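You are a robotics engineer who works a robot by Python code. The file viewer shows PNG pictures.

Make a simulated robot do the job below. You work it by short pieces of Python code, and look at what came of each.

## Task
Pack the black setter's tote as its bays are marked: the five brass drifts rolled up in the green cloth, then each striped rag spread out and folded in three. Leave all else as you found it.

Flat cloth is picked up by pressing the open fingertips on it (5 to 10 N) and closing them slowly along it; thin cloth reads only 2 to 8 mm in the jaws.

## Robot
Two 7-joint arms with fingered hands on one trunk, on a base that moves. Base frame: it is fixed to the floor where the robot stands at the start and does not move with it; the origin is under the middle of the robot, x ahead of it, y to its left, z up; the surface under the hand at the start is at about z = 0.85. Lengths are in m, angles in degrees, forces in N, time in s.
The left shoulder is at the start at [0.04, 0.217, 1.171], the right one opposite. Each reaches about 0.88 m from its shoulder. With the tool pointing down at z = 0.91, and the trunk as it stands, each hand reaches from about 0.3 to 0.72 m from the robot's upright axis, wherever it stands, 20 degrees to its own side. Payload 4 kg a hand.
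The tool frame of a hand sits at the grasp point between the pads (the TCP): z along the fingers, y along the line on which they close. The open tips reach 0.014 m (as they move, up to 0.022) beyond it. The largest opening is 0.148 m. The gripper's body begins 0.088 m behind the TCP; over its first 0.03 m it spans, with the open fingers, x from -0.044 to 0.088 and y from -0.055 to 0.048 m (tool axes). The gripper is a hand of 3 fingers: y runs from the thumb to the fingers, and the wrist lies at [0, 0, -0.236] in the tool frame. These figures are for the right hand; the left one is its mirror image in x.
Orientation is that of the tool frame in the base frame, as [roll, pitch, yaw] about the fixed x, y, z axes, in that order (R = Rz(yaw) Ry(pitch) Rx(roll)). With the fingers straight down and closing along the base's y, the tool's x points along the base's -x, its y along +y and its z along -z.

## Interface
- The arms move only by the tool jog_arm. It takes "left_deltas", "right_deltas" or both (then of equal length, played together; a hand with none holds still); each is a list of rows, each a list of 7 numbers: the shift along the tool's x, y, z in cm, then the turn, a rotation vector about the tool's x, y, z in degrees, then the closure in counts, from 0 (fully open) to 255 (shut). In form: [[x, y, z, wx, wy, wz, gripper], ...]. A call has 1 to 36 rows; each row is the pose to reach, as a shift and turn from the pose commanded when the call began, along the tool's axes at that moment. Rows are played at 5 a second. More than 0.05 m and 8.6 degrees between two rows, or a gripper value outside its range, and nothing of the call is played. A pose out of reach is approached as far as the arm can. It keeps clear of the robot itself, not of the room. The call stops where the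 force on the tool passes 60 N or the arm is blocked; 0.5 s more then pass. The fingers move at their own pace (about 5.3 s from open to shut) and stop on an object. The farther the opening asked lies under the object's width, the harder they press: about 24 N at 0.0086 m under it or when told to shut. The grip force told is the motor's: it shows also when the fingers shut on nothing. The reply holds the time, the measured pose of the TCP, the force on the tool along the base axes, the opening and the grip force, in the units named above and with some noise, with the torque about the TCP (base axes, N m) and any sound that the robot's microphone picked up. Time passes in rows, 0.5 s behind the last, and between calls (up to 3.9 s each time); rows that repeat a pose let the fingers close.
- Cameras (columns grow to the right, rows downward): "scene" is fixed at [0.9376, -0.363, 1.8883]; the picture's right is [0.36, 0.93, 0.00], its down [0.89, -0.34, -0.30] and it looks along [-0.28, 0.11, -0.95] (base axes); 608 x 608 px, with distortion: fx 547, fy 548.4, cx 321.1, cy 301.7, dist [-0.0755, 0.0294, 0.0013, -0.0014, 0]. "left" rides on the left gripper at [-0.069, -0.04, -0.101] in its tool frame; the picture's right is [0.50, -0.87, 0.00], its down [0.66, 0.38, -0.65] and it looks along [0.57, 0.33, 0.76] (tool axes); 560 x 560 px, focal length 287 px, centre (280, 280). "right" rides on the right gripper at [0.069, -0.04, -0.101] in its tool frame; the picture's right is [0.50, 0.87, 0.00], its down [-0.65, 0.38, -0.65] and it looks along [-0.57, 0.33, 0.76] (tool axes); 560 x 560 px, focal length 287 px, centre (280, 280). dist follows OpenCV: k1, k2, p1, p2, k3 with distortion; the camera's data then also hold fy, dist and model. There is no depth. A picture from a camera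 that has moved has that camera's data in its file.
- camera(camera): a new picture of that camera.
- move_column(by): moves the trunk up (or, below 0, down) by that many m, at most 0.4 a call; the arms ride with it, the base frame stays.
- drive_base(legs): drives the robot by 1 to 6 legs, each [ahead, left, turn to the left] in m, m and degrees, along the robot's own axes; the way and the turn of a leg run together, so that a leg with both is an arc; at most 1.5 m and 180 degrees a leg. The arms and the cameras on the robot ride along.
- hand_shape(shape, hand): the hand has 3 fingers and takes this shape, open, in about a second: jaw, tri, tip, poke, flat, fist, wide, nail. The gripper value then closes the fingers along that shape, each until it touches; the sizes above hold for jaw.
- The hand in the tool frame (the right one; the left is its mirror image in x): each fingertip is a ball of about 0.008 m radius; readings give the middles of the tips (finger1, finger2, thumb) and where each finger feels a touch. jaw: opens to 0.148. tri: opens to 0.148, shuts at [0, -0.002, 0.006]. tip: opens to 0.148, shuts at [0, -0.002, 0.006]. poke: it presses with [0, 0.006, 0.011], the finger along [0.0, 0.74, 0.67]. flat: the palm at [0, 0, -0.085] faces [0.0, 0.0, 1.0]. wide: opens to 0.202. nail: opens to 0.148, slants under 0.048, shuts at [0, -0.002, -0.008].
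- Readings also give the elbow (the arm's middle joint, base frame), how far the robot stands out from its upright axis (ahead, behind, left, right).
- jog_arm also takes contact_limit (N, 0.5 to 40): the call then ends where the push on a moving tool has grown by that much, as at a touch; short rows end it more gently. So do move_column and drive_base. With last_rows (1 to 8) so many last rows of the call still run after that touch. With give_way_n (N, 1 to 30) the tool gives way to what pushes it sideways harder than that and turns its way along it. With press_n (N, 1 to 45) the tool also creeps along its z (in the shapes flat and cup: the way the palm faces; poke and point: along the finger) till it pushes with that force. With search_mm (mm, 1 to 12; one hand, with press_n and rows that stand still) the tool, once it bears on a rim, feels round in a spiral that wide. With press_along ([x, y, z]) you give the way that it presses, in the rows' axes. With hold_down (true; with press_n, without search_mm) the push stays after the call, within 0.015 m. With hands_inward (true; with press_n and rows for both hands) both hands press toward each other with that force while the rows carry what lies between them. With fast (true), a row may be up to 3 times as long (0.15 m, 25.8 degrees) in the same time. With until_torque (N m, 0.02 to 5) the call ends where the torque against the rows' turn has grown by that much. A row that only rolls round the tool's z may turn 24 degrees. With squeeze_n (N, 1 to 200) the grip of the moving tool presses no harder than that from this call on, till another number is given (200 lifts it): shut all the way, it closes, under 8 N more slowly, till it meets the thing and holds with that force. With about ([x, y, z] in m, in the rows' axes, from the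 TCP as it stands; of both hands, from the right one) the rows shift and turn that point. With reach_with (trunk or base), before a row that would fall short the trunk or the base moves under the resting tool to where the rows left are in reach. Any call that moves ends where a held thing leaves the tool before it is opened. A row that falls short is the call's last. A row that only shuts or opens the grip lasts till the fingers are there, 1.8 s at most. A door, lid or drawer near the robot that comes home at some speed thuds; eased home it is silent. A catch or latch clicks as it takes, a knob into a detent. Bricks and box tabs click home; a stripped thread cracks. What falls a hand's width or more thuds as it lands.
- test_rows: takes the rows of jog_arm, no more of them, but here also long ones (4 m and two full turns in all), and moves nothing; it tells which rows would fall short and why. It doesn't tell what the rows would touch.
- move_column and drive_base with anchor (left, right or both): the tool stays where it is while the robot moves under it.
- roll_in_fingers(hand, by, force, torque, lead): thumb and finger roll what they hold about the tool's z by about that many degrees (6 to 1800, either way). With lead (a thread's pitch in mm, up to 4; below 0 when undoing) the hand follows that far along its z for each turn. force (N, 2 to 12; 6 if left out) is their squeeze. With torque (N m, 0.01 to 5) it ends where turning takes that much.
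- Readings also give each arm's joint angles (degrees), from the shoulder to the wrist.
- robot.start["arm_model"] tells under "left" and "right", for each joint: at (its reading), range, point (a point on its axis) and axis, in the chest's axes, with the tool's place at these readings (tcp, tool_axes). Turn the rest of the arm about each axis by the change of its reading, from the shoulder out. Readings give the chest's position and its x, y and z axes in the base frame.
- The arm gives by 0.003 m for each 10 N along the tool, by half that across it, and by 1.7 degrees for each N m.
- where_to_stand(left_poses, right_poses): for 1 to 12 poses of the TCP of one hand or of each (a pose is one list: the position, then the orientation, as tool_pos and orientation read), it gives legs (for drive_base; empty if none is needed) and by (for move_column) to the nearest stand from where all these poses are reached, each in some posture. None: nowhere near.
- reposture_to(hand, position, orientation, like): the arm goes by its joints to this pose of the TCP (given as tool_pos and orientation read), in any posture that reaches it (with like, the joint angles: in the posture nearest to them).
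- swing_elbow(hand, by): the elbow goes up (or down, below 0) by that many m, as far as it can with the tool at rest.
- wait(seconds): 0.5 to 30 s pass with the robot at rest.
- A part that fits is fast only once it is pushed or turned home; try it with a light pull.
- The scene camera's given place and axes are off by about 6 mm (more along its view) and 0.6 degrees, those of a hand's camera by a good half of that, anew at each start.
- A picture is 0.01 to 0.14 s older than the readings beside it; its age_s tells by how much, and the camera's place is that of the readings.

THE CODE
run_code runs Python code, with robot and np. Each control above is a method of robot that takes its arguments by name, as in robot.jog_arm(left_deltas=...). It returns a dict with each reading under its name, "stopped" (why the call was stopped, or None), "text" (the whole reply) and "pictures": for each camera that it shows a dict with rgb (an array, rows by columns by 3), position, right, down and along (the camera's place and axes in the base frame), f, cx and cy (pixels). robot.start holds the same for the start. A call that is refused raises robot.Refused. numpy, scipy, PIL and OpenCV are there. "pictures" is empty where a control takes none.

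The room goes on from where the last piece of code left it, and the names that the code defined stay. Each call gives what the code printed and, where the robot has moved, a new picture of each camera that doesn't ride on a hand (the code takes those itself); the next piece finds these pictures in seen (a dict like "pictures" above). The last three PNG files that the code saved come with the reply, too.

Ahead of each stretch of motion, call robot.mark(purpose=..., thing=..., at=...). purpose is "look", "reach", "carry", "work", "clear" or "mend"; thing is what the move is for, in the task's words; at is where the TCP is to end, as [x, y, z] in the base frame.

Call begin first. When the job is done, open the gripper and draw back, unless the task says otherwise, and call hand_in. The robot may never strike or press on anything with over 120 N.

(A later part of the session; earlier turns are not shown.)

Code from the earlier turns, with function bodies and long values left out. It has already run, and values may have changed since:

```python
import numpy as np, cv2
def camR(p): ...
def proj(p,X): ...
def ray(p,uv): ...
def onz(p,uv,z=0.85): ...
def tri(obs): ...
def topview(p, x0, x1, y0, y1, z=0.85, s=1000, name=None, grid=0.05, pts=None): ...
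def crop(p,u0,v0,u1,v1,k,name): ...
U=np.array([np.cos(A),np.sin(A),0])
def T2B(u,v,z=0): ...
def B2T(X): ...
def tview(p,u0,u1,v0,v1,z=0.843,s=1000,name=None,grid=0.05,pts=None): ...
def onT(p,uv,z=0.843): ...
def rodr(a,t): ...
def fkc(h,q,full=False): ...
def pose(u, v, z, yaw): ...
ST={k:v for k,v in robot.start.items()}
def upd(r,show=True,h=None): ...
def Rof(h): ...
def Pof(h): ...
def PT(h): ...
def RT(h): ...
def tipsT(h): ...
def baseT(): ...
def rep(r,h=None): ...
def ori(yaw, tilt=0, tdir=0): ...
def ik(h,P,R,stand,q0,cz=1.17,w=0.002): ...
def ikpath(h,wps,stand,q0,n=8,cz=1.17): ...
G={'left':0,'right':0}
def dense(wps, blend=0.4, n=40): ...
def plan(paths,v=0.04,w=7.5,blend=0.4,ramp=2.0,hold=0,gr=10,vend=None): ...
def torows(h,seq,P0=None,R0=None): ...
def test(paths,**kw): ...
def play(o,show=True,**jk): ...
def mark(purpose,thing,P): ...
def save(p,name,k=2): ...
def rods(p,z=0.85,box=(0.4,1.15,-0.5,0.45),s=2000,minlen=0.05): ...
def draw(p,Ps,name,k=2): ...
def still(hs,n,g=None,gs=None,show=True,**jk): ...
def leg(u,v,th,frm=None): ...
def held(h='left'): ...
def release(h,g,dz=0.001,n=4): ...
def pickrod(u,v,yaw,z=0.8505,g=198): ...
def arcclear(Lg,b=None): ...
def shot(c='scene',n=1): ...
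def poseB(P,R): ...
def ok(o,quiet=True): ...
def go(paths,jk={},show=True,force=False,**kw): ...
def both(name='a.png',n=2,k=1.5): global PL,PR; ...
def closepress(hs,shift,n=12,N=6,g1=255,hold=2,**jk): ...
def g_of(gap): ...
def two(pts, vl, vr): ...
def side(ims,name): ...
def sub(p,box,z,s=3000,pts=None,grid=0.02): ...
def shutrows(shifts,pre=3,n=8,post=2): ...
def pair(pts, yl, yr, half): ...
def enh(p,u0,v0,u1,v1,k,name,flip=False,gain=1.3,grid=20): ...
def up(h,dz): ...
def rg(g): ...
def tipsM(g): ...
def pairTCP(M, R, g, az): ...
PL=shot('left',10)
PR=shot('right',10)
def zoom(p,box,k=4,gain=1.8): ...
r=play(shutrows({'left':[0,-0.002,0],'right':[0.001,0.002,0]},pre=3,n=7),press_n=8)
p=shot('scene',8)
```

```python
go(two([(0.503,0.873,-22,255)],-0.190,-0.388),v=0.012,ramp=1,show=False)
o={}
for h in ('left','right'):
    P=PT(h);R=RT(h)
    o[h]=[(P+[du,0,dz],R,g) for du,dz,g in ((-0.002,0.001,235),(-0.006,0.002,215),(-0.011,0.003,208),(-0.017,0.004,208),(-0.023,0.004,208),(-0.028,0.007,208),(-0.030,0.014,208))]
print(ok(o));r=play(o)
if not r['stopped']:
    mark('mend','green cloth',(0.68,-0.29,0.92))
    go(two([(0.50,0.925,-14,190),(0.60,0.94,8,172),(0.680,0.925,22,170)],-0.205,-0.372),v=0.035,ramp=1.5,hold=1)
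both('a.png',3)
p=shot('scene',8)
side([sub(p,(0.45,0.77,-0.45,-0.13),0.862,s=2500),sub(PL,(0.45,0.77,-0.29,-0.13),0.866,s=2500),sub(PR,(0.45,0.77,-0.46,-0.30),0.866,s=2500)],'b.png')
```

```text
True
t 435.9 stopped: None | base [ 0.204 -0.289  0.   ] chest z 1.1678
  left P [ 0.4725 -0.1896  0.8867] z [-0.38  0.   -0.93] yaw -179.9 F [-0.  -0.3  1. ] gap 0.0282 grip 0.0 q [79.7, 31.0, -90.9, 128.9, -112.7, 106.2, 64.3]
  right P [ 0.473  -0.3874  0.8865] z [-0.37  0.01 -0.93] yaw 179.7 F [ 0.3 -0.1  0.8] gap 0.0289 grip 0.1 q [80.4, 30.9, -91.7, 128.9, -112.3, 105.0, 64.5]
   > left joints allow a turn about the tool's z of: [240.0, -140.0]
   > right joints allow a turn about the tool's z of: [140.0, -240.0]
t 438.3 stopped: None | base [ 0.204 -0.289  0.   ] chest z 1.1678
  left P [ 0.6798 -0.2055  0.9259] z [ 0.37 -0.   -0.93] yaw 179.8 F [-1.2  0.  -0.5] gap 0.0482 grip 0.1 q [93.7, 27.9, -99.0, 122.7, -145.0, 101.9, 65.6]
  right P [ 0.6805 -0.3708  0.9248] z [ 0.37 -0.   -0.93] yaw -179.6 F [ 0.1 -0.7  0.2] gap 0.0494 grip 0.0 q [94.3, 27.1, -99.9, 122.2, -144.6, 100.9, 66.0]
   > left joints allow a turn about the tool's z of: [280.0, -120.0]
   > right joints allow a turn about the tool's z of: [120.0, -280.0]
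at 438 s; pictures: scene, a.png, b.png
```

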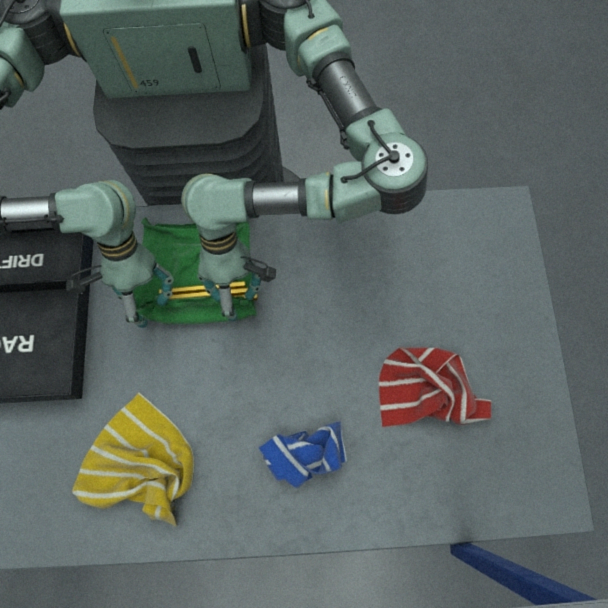

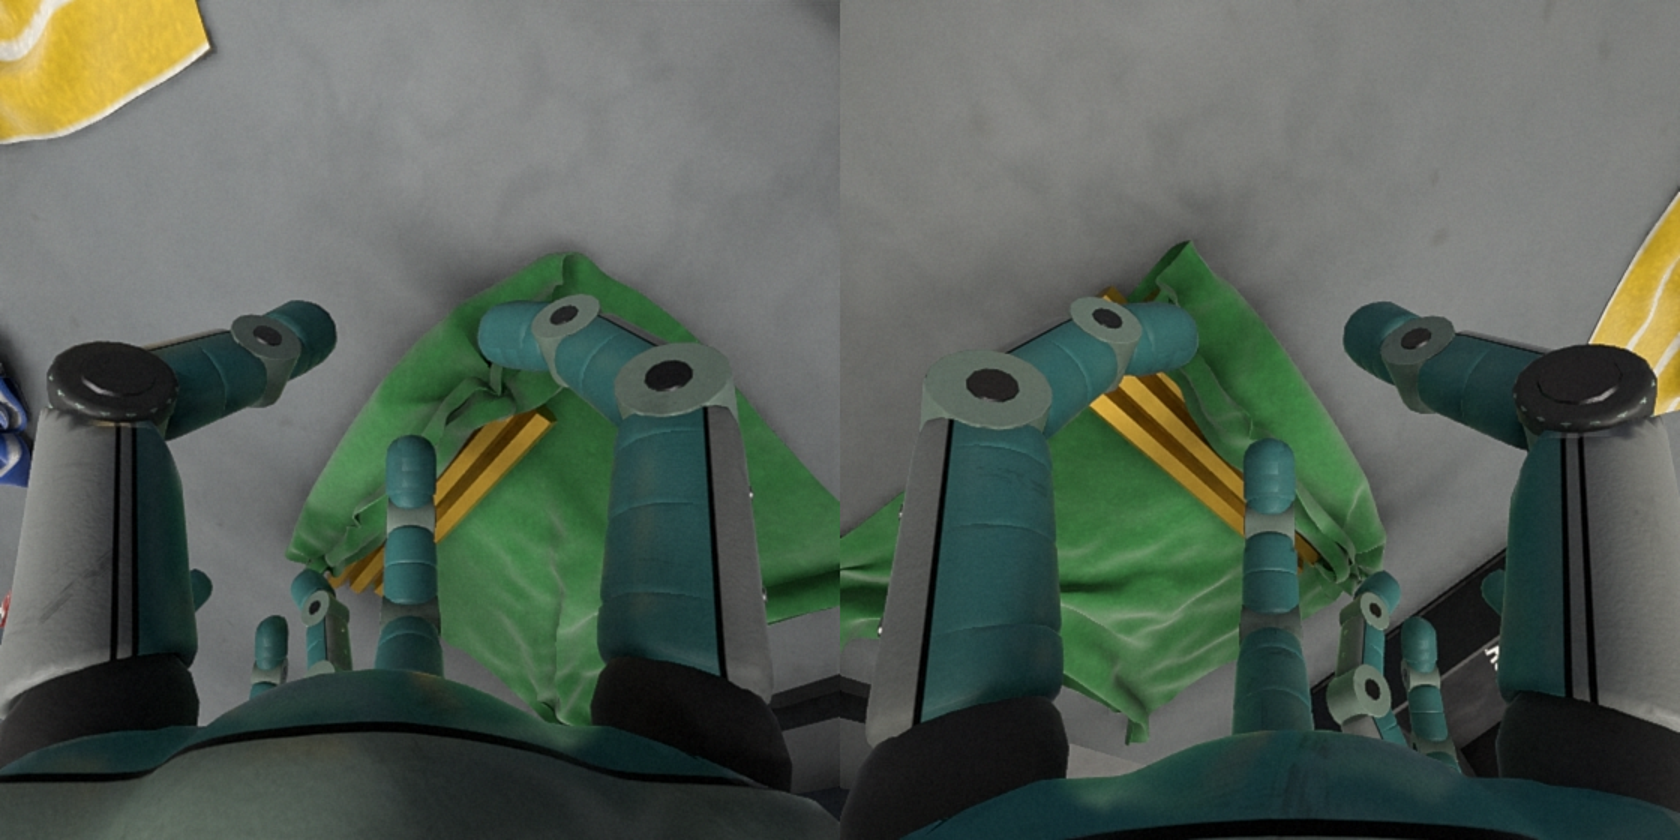

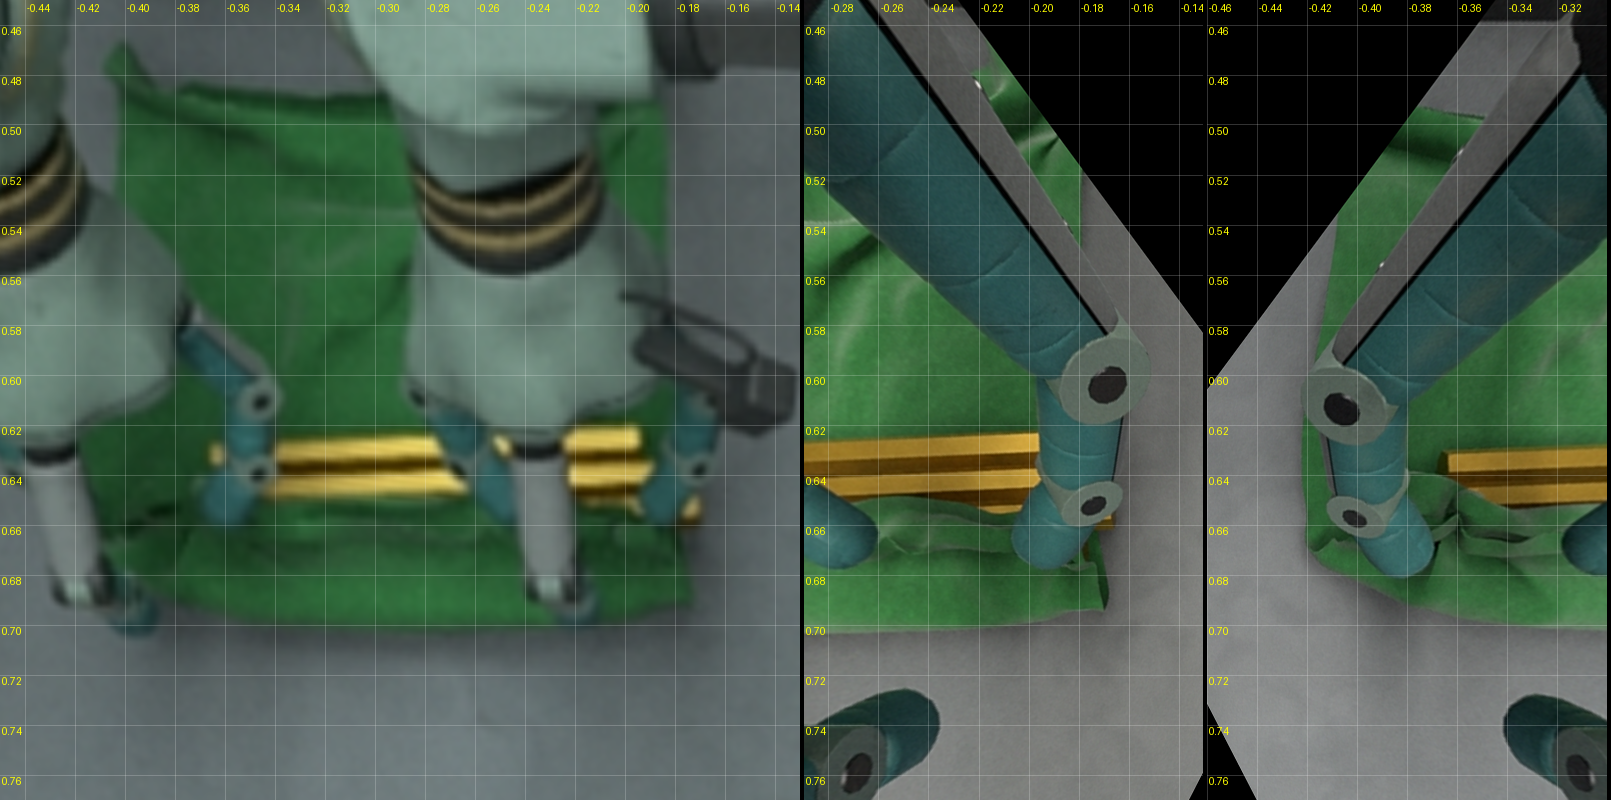

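```python
PL=shot('left',10);PR=shot('right',10)
side([zoom(PR,(180,160,420,420),4,1.5),zoom(PL,(140,150,380,410),4,1.5)],'a.png')
```

```text
at 438 s; pictures: a.png
```

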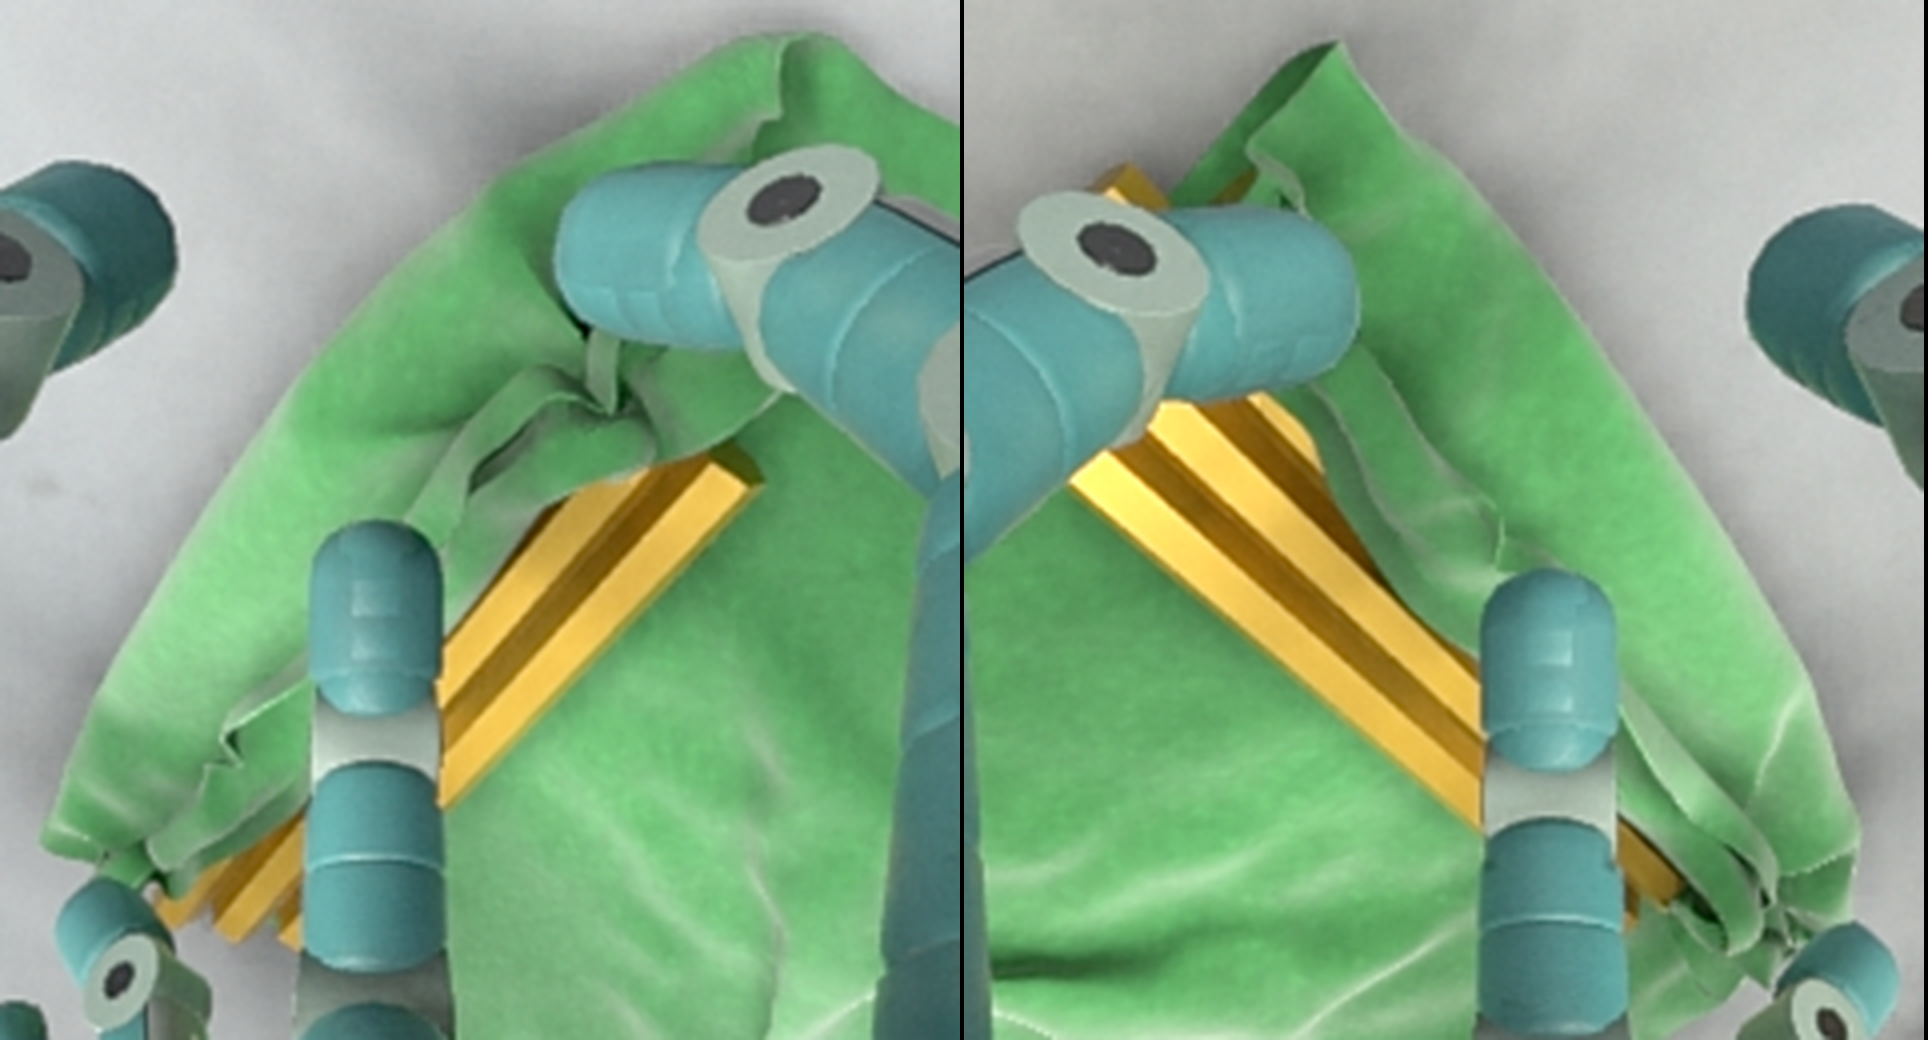

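```python
Rs=ori(180,22,0)
def sw(u,v,z): return pairTCP((u,v,z),Rs,170,0)
go({'left':[(sw(0.668,-0.224,0.895),Rs,170),(sw(0.666,-0.224,0.881),Rs,170)],'right':[(sw(0.668,-0.380,0.895),Rs,170),(sw(0.666,-0.380,0.881),Rs,170)]},v=0.012,ramp=1,jk=dict(contact_limit=4))
print(tipsT('left'),tipsT('right'))
o={}
for h in ('left','right'):
    P=PT(h)
    o[h]=[(P+[-d,0,-0.003*min(1,d/0.02)],Rs,170) for d in (0,0.002,0.006,0.012,0.019,0.026,0.033,0.040,0.047,0.053,0.056)]
r=play(o,press_n=2)
print(tipsT('left'),tipsT('right'))
both('a.png',3)
p=shot('scene',8)
side([sub(p,(0.45,0.77,-0.45,-0.13),0.862,s=2500),sub(PL,(0.45,0.77,-0.29,-0.13),0.866,s=2500),sub(PR,(0.45,0.77,-0.46,-0.30),0.866,s=2500)],'b.png')
```

```text
t 440.4 stopped: None | base [ 0.204 -0.289  0.   ] chest z 1.1678
  left P [ 0.6792 -0.2244  0.8922] z [ 0.37 -0.   -0.93] yaw 179.7 F [-0.2  0.2 -0.2] gap 0.0482 grip 0.0 q [89.8, 24.5, -100.9, 120.5, -149.2, 100.9, 68.3]
  right P [ 0.6788 -0.3801  0.8929] z [ 0.37  0.   -0.93] yaw 179.8 F [ 0.2 -0.9  0.8] gap 0.0494 grip 0.0 q [90.5, 28.6, -101.8, 122.6, -148.7, 98.8, 67.7]
   > left joints allow a turn about the tool's z of: [280.0, -120.0]
   > right joints allow a turn about the tool's z of: [120.0, -280.0]
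[[ 0.66634145 -0.19688201  0.88073885]
 [ 0.666849   -0.25248543  0.88062881]
 [ 0.71219683 -0.22492249  0.89955469]] [[ 0.66586416 -0.40817874  0.88176402]
 [ 0.66661589 -0.35147746  0.88114714]
 [ 0.71147691 -0.38032048  0.8996236 ]]
t 443.3 stopped: None | base [ 0.204 -0.289  0.   ] chest z 1.1678
  left P [ 0.6258 -0.2248  0.8829] z [ 0.38 -0.   -0.93] yaw -179.8 F [-0.  -0.3  2.6] gap 0.0497 grip 0.1 q [88.8, 23.2, -103.2, 130.7, -155.2, 106.8, 77.2]
  right P [ 0.6249 -0.3805  0.885 ] z [ 0.37  0.   -0.93] yaw 179.7 F [ 0.2 -0.9  0.6] gap 0.0494 grip 0.2 q [89.6, 27.9, -103.8, 133.0, -154.3, 104.6, 75.6]
   > left_touch: [-, [0.0241, 0.0187, 0.0141], -]
   > left joints allow a turn about the tool's z of: [300.0, -100.0]
   > right joints allow a turn about the tool's z of: [110.0, -290.0]
[[ 0.6125116  -0.19667645  0.87118561]
 [ 0.61373743 -0.25287037  0.87246258]
 [ 0.65875733 -0.22498155  0.89048569]] [[ 0.61188801 -0.40847708  0.87386402]
 [ 0.6127387  -0.35177721  0.87324714]
 [ 0.65754931 -0.38069847  0.8917236 ]]
at 443 s; pictures: scene, a.png, b.png
```

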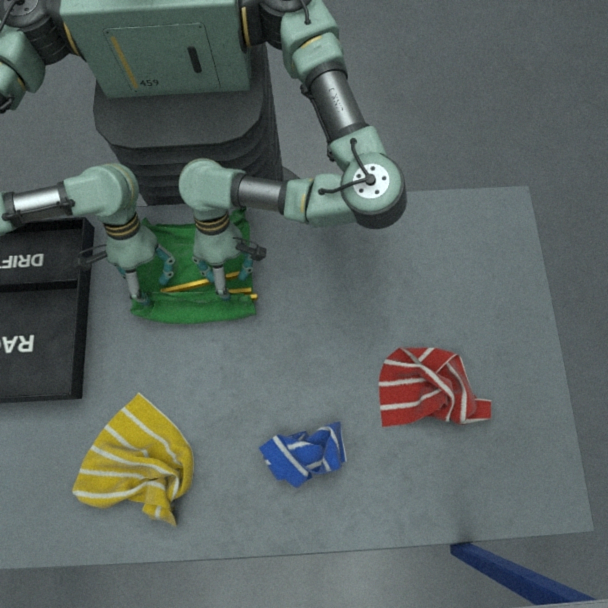

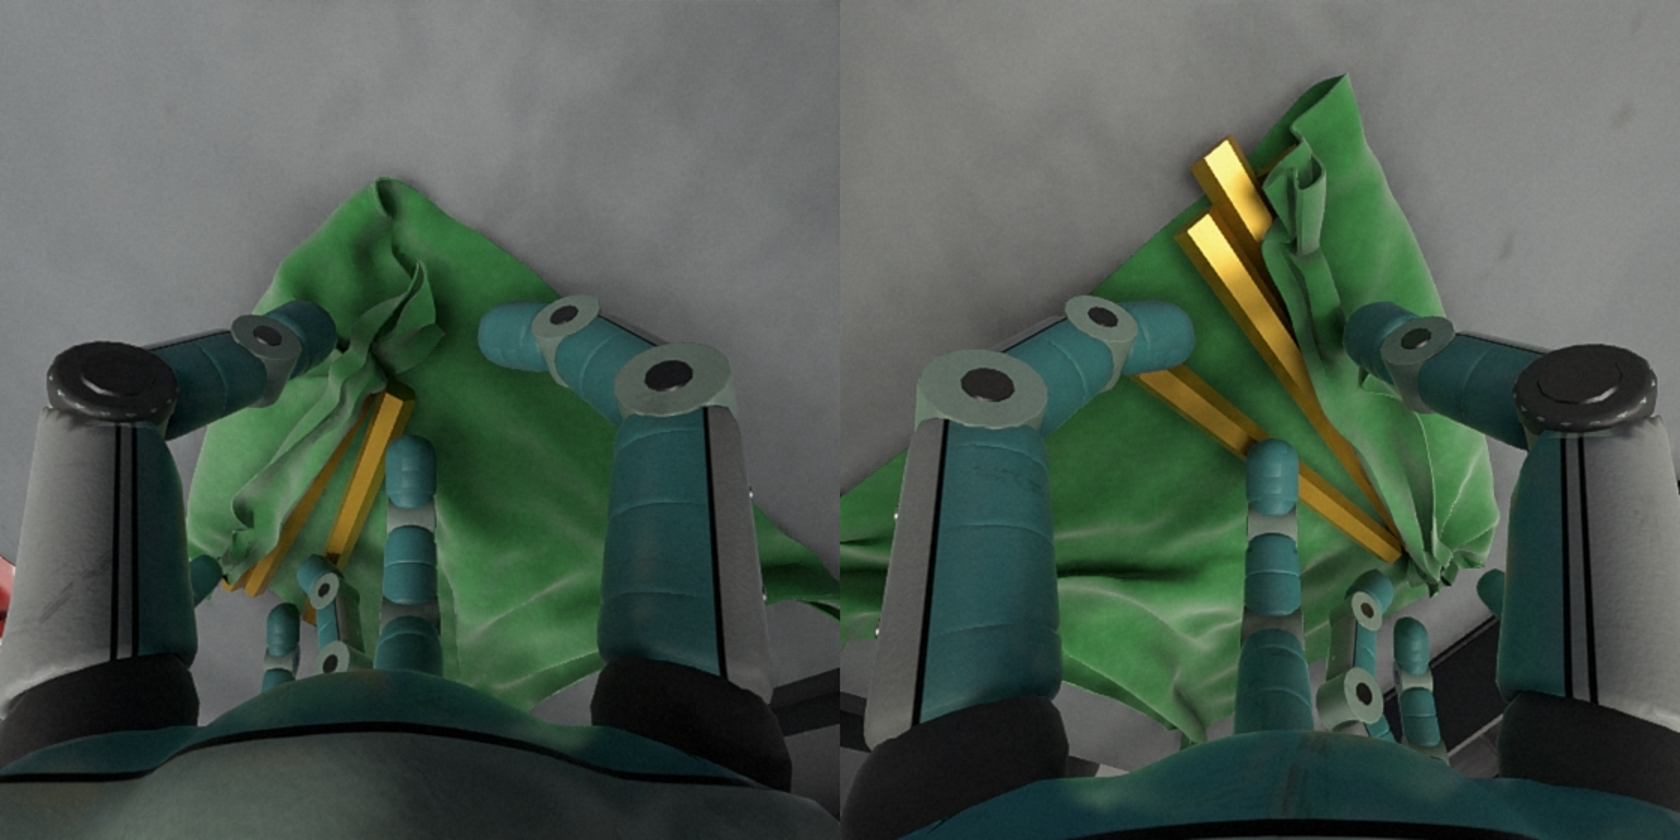

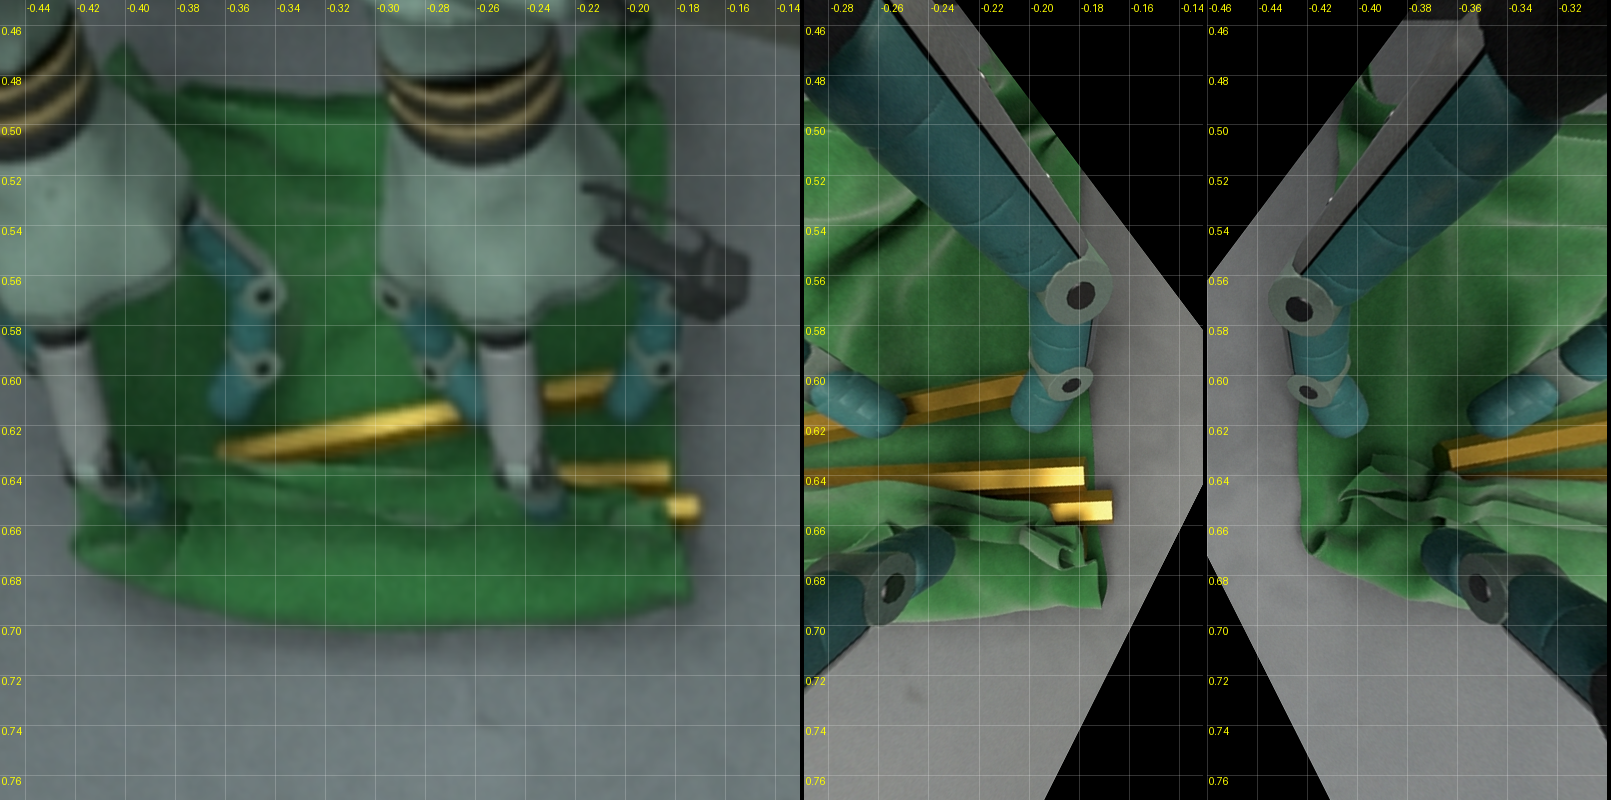

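```python
mark('mend','brass drifts',(0.645,-0.225,0.883))
P=PT('left')
r=play({'left':[(P+[d,0,0],Rs,170) for d in (0.001,0.004,0.008,0.012,0.016,0.018,0.018)]},press_n=2.5)
# up, round to the left ends, fingers shut; pair of tips side by side along u, pushing toward -v
Rp=ori(270,8,270)
Pp=pairTCP((0.653,-0.150,0.8655),Rp,255,90);print(Pp)
go({'left':[((0.645,-0.215,0.915),ori(190,18,0),190),((0.652,-0.145,0.915),Rp,255),(Pp,Rp,255)],
    'right':[((0.628,-0.380,0.90),Rs,170),((0.645,-0.385,0.915),Rs,170),((0.660,-0.385,0.915),Rs,170)]},v=0.02,w=8,ramp=1.5,hold=1)
print(tipsT('left'))
both('a.png',3)
p=shot('scene',8)
side([sub(p,(0.55,0.77,-0.45,-0.13),0.862,s=3000),sub(PL,(0.55,0.77,-0.29,-0.13),0.862,s=3000),sub(PR,(0.55,0.77,-0.46,-0.30),0.866,s=3000)],'b.png')
```

```text
t 445.1 stopped: None | base [ 0.204 -0.289  0.   ] chest z 1.1678
  left P [ 0.6435 -0.2248  0.8831] z [ 0.37  0.   -0.93] yaw -179.7 F [-0.8 -0.1 -0.2] gap 0.0497 grip 0.0 q [88.7, 23.8, -102.2, 127.0, -153.0, 104.6, 74.1]
   > left joints allow a turn about the tool's z of: [290.0, -110.0]
[ 0.653      -0.14520389  0.87088492]
t 448.7 stopped: None | base [ 0.204 -0.289  0.   ] chest z 1.1678
  left P [ 0.6536 -0.1449  0.8713] z [-0.   -0.14 -0.99] yaw -90.1 F [-0.  -0.9  0.7] gap 0.0 grip 3.0 q [69.0, 39.3, -72.7, 112.8, -137.7, 112.2, 123.6]
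  right P [ 0.6599 -0.384   0.9145] z [ 0.37 -0.01 -0.93] yaw -180.0 F [-0.5 -1.   0.3] gap 0.0494 grip 0.2 q [92.9, 29.2, -100.5, 127.1, -147.5, 102.6, 68.4]
   > left joints allow a turn about the tool's z of: [310.0, -70.0]
   > right joints allow a turn about the tool's z of: [120.0, -280.0]
[[ 0.64627315 -0.14991676  0.8646544 ]
 [ 0.6599738  -0.14971478  0.86480071]
 [ 0.65378976 -0.13919322  0.86343533]]
at 449 s; pictures: scene, a.png, b.png
```

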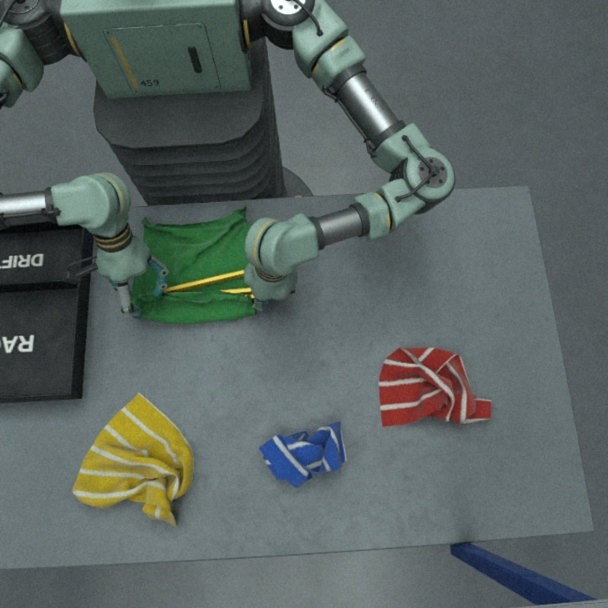

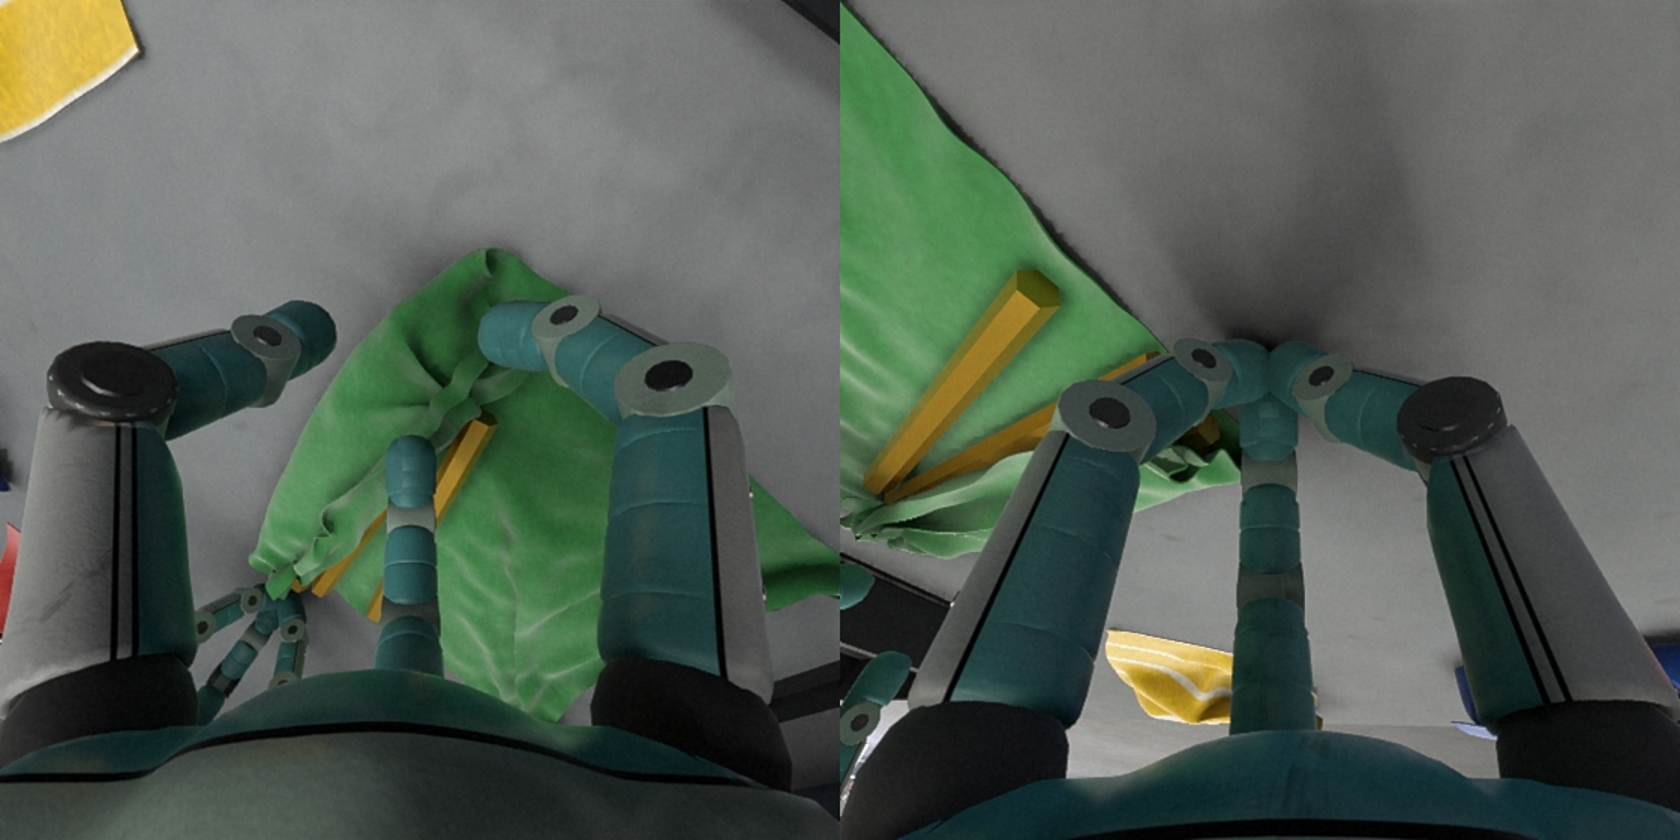

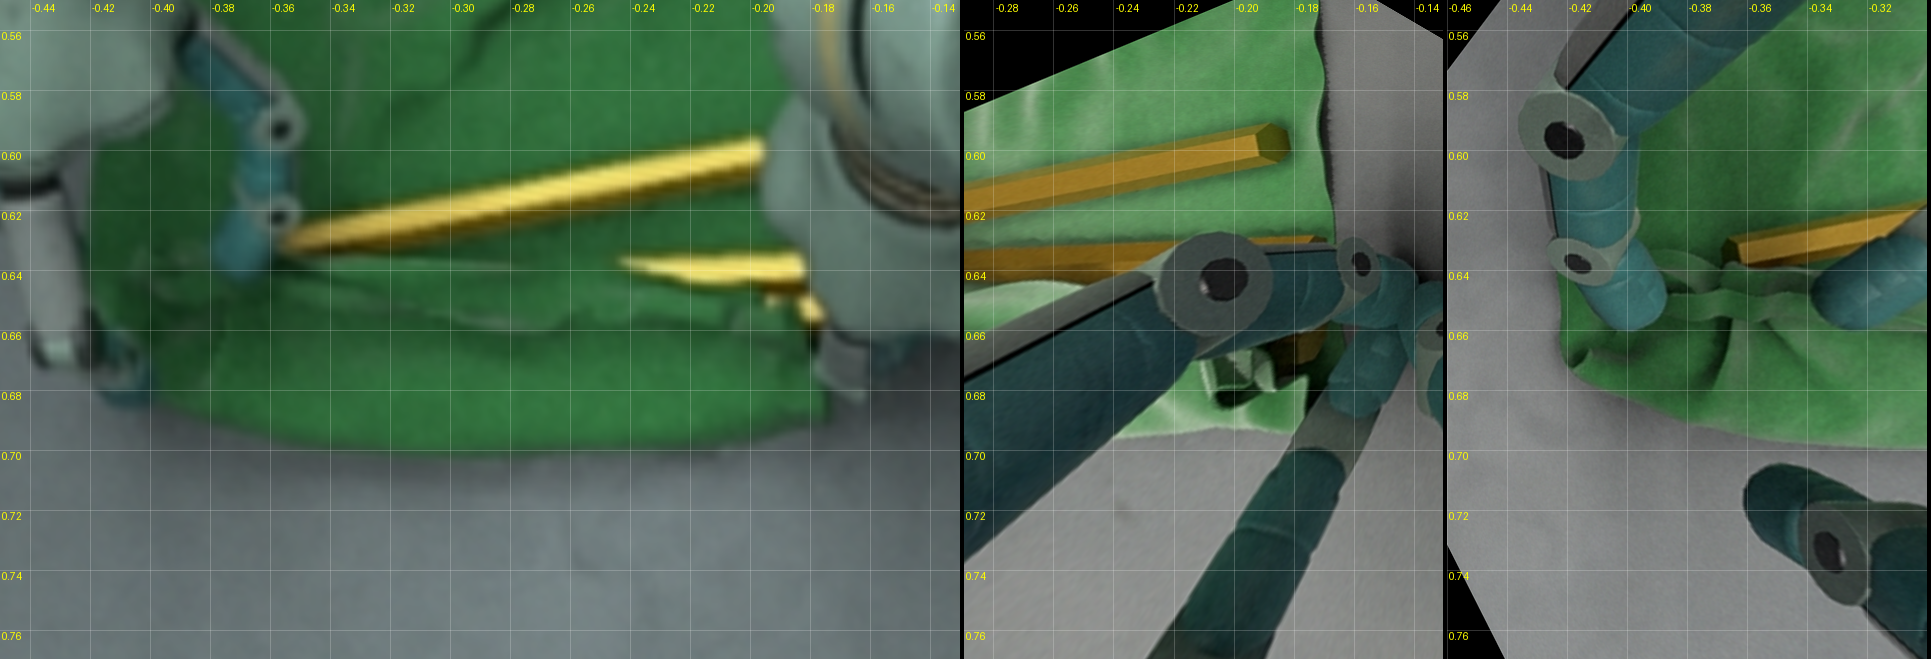

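```python
P=PT('left')
r=go({'left':[(P+[0,-0.012,-0.0012],Rp,255),(P+[0,-0.041,-0.0012],Rp,255)]},v=0.005,ramp=1,jk=dict(contact_limit=6))
print(tipsT('left'))
go({'left':[(PT('left')+[0,0.004,0.012],Rp,255),((0.650,-0.195,0.915),ori(240,10,330),200)]},v=0.02,w=8,ramp=1,hold=1)
both('a.png',3)
p=shot('scene',8)
side([sub(p,(0.55,0.77,-0.45,-0.13),0.862,s=3000),sub(PL,(0.55,0.77,-0.29,-0.13),0.862,s=3000),sub(PR,(0.55,0.77,-0.46,-0.30),0.866,s=3000)],'b.png')
```

```text
t 451.1 stopped: None | base [ 0.204 -0.289  0.   ] chest z 1.1678
  left P [ 0.653  -0.1852  0.8694] z [-0.   -0.14 -0.99] yaw -90.1 F [-0.   1.1  1.3] gap 0.0 grip 23.8 q [69.3, 33.4, -73.7, 111.5, -139.8, 113.2, 127.5]
   > left joints allow a turn about the tool's z of: [320.0, -60.0]
[[ 0.64776845 -0.18813813  0.86445776]
 [ 0.65806735 -0.1887765   0.86363611]
 [ 0.6539823  -0.1802113   0.8627363 ]]
t 453.3 stopped: None | base [ 0.204 -0.289  0.   ] chest z 1.1678
  left P [ 0.6503 -0.196   0.9152] z [ 0.15 -0.08 -0.98] yaw -120.0 F [-0.4  0.4 -0.4] gap 0.0325 grip 0.0 q [79.9, 32.3, -80.8, 120.1, -141.3, 112.6, 109.3]
   > left joints allow a turn about the tool's z of: [310.0, -80.0]
at 453 s; pictures: scene, a.png, b.png
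```

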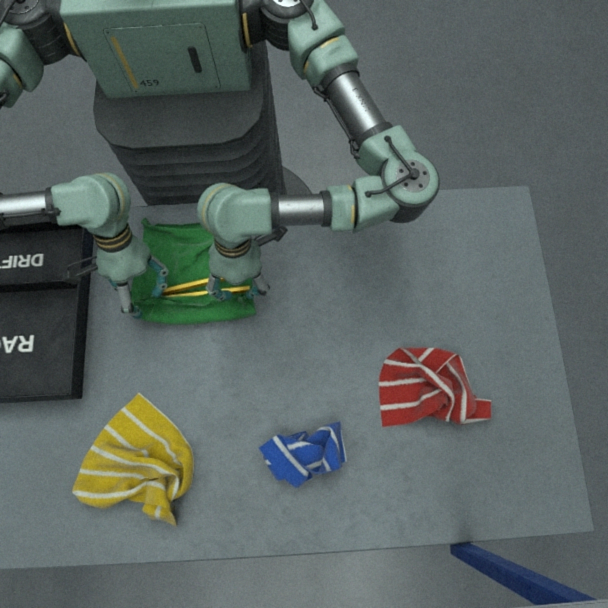

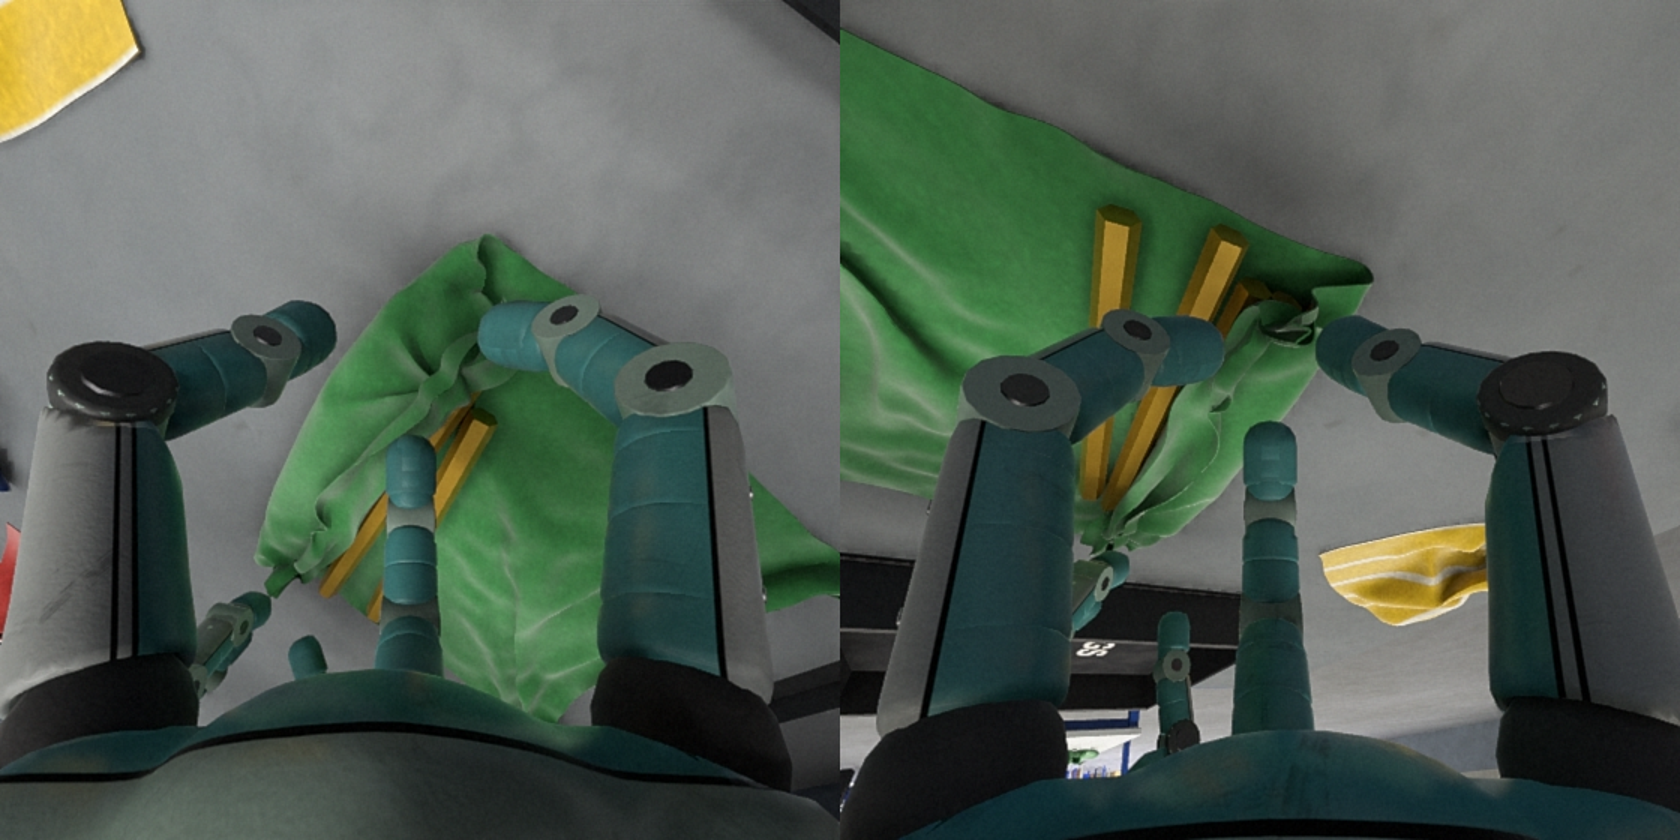

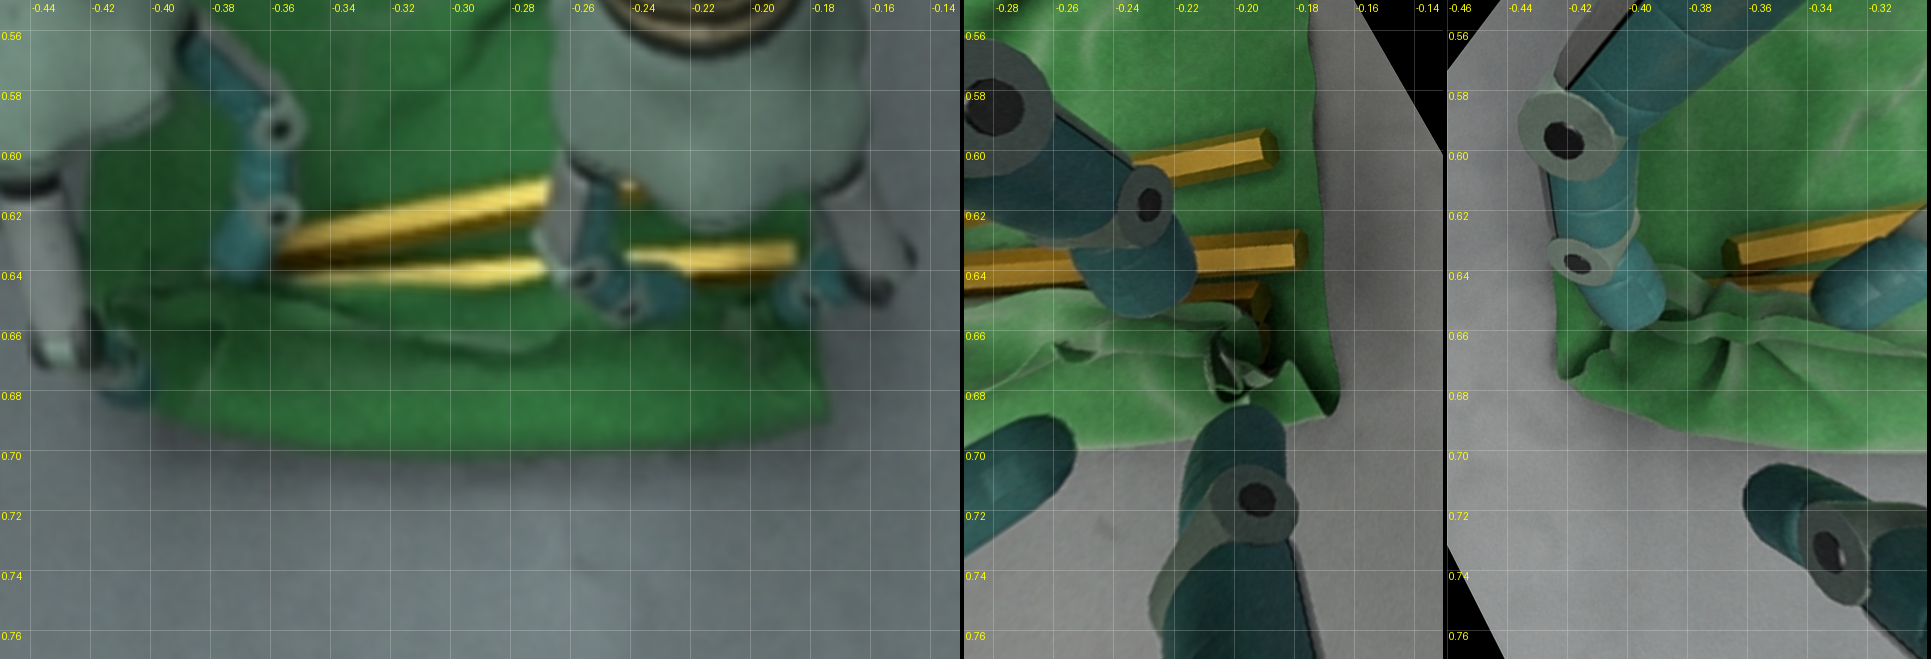

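```python
Rp=ori(262,8,270)
A=pairTCP((0.6365,-0.163,0.864),Rp,255,90);B=pairTCP((0.6375,-0.192,0.864),Rp,255,90)
go({'left':[(A+[0,0.002,0.025],Rp,255),(A,Rp,255)]},v=0.02,ramp=1,show=False,hold=1)
go({'left':[(B,Rp,255)]},v=0.006,ramp=1,jk=dict(contact_limit=6))
Rq=ori(245,8,0)
C=np.array([0.574,-0.212,0.8705]);D=np.array([0.603,-0.212,0.8705])
go({'left':[(B+[0,0.006,0.022],Rp,255),(C+[0,0,0.022],Rq,255),(C,Rq,255)]},v=0.02,ramp=1,show=False)
go({'left':[(D,Rq,255)]},v=0.006,ramp=1,jk=dict(contact_limit=6))
print(tipsT('left'))
go({'left':[(D+[-0.004,0,0.025],Rq,230),(sw(0.655,-0.226,0.905),Rs,170)],'right':[(sw(0.648,-0.383,0.905),Rs,170),(sw(0.652,-0.383,0.905),Rs,170)]},v=0.02,w=8,ramp=1,hold=1)
both('a.png',3)
p=shot('scene',8)
side([sub(p,(0.55,0.77,-0.45,-0.13),0.862,s=3000),sub(PL,(0.55,0.77,-0.29,-0.13),0.866,s=3000),sub(PR,(0.55,0.77,-0.46,-0.30),0.866,s=3000)],'b.png')
```

```text
Traceback (most recent call last):
  File "code7", line 51, in play
    upd(r,show and (i==k-1 or bool(r['stopped'])),next(iter(o)) if len(o)==1 else None)
    ~~~^^^^^^^^^^^^^^^^^^^^^^^^^^^^^^^^^^^^^^^^^^^^^^^^^^^^^^^^^^^^^^^^^^^^^^^^^^^^^^^^
  File "code6", line 8, in upd
    if show: rep(r,h)
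             ~~~^^^^^
  File "code6", line 19, in rep
    print('t',r.get('clock'),'stopped:',r.get('stopped'),'| base',baseT().round(3),'chest z',ST['chest position'][2])
                                                                  ~~~~~^^
  File "code6", line 17, in baseT
    x,y,hd=ST['robot x, y, heading']; p=B2T([x,y,0]); return np.array([p[0],p[1],hd-np.degrees(A)])
                                                             ~~~~~~~~^^^^^^^^^^^^^^^^^^^^^^^^^^^^^^
ValueError: setting an array element with a sequence. The requested array has an inhomogeneous shape after 1 dimensions. The detected shape was (3,) + inhomogeneous part.
at 457 s; pictures: scene
```

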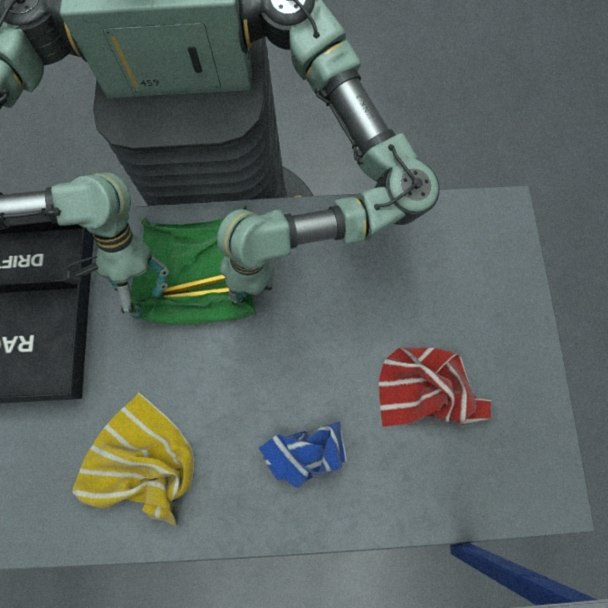

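```python
Bpush=B.copy()
A=np.arctan2(U[1],U[0]);print(np.degrees(A))
import types
used={}
for n,f in list(globals().items()):
    if isinstance(f,types.FunctionType) and f.__globals__ is globals():
        for x in f.__code__.co_names:
            if x in globals() and not isinstance(globals()[x],(types.FunctionType,types.ModuleType,type)): used.setdefault(x,[]).append(n)
print({k:v[:4] for k,v in used.items()})
print(baseT(),PT('left'),G,ST['stopped'])
PL=shot('left',3);PR=shot('right',3);p=shot('scene',8)
side([sub(p,(0.55,0.77,-0.45,-0.13),0.862,s=3000),sub(PL,(0.55,0.77,-0.29,-0.13),0.862,s=3000)],'b.png')
```

```text
-17.599999999999998
{'U': ['shot', 'T2B', 'B2T'], 'V': ['T2B', 'B2T'], 'Z': ['T2B', 'B2T', 'pose', 'ori'], 'AM': ['fkc', 'ik'], 'ST': ['upd', 'Rof', 'Pof', 'tipsT'], 'LOG': ['upd'], 'TB': ['RT', 'draw', 'poseB'], 'A': ['baseT'], 'x': ['ik'], 'G': ['plan', 'play', 'still', 'closepress'], 'robot': ['test', 'play', 'mark', 'still'], 'PL': ['both'], 'PR': ['both'], 'Rs': ['sw']}
[ 2.03629726e-01 -2.89373901e-01 -3.55271368e-15] [ 0.63814984 -0.18678603  0.8702    ] {'left': 255, 'right': 170} None
at 457 s; pictures: b.png
```

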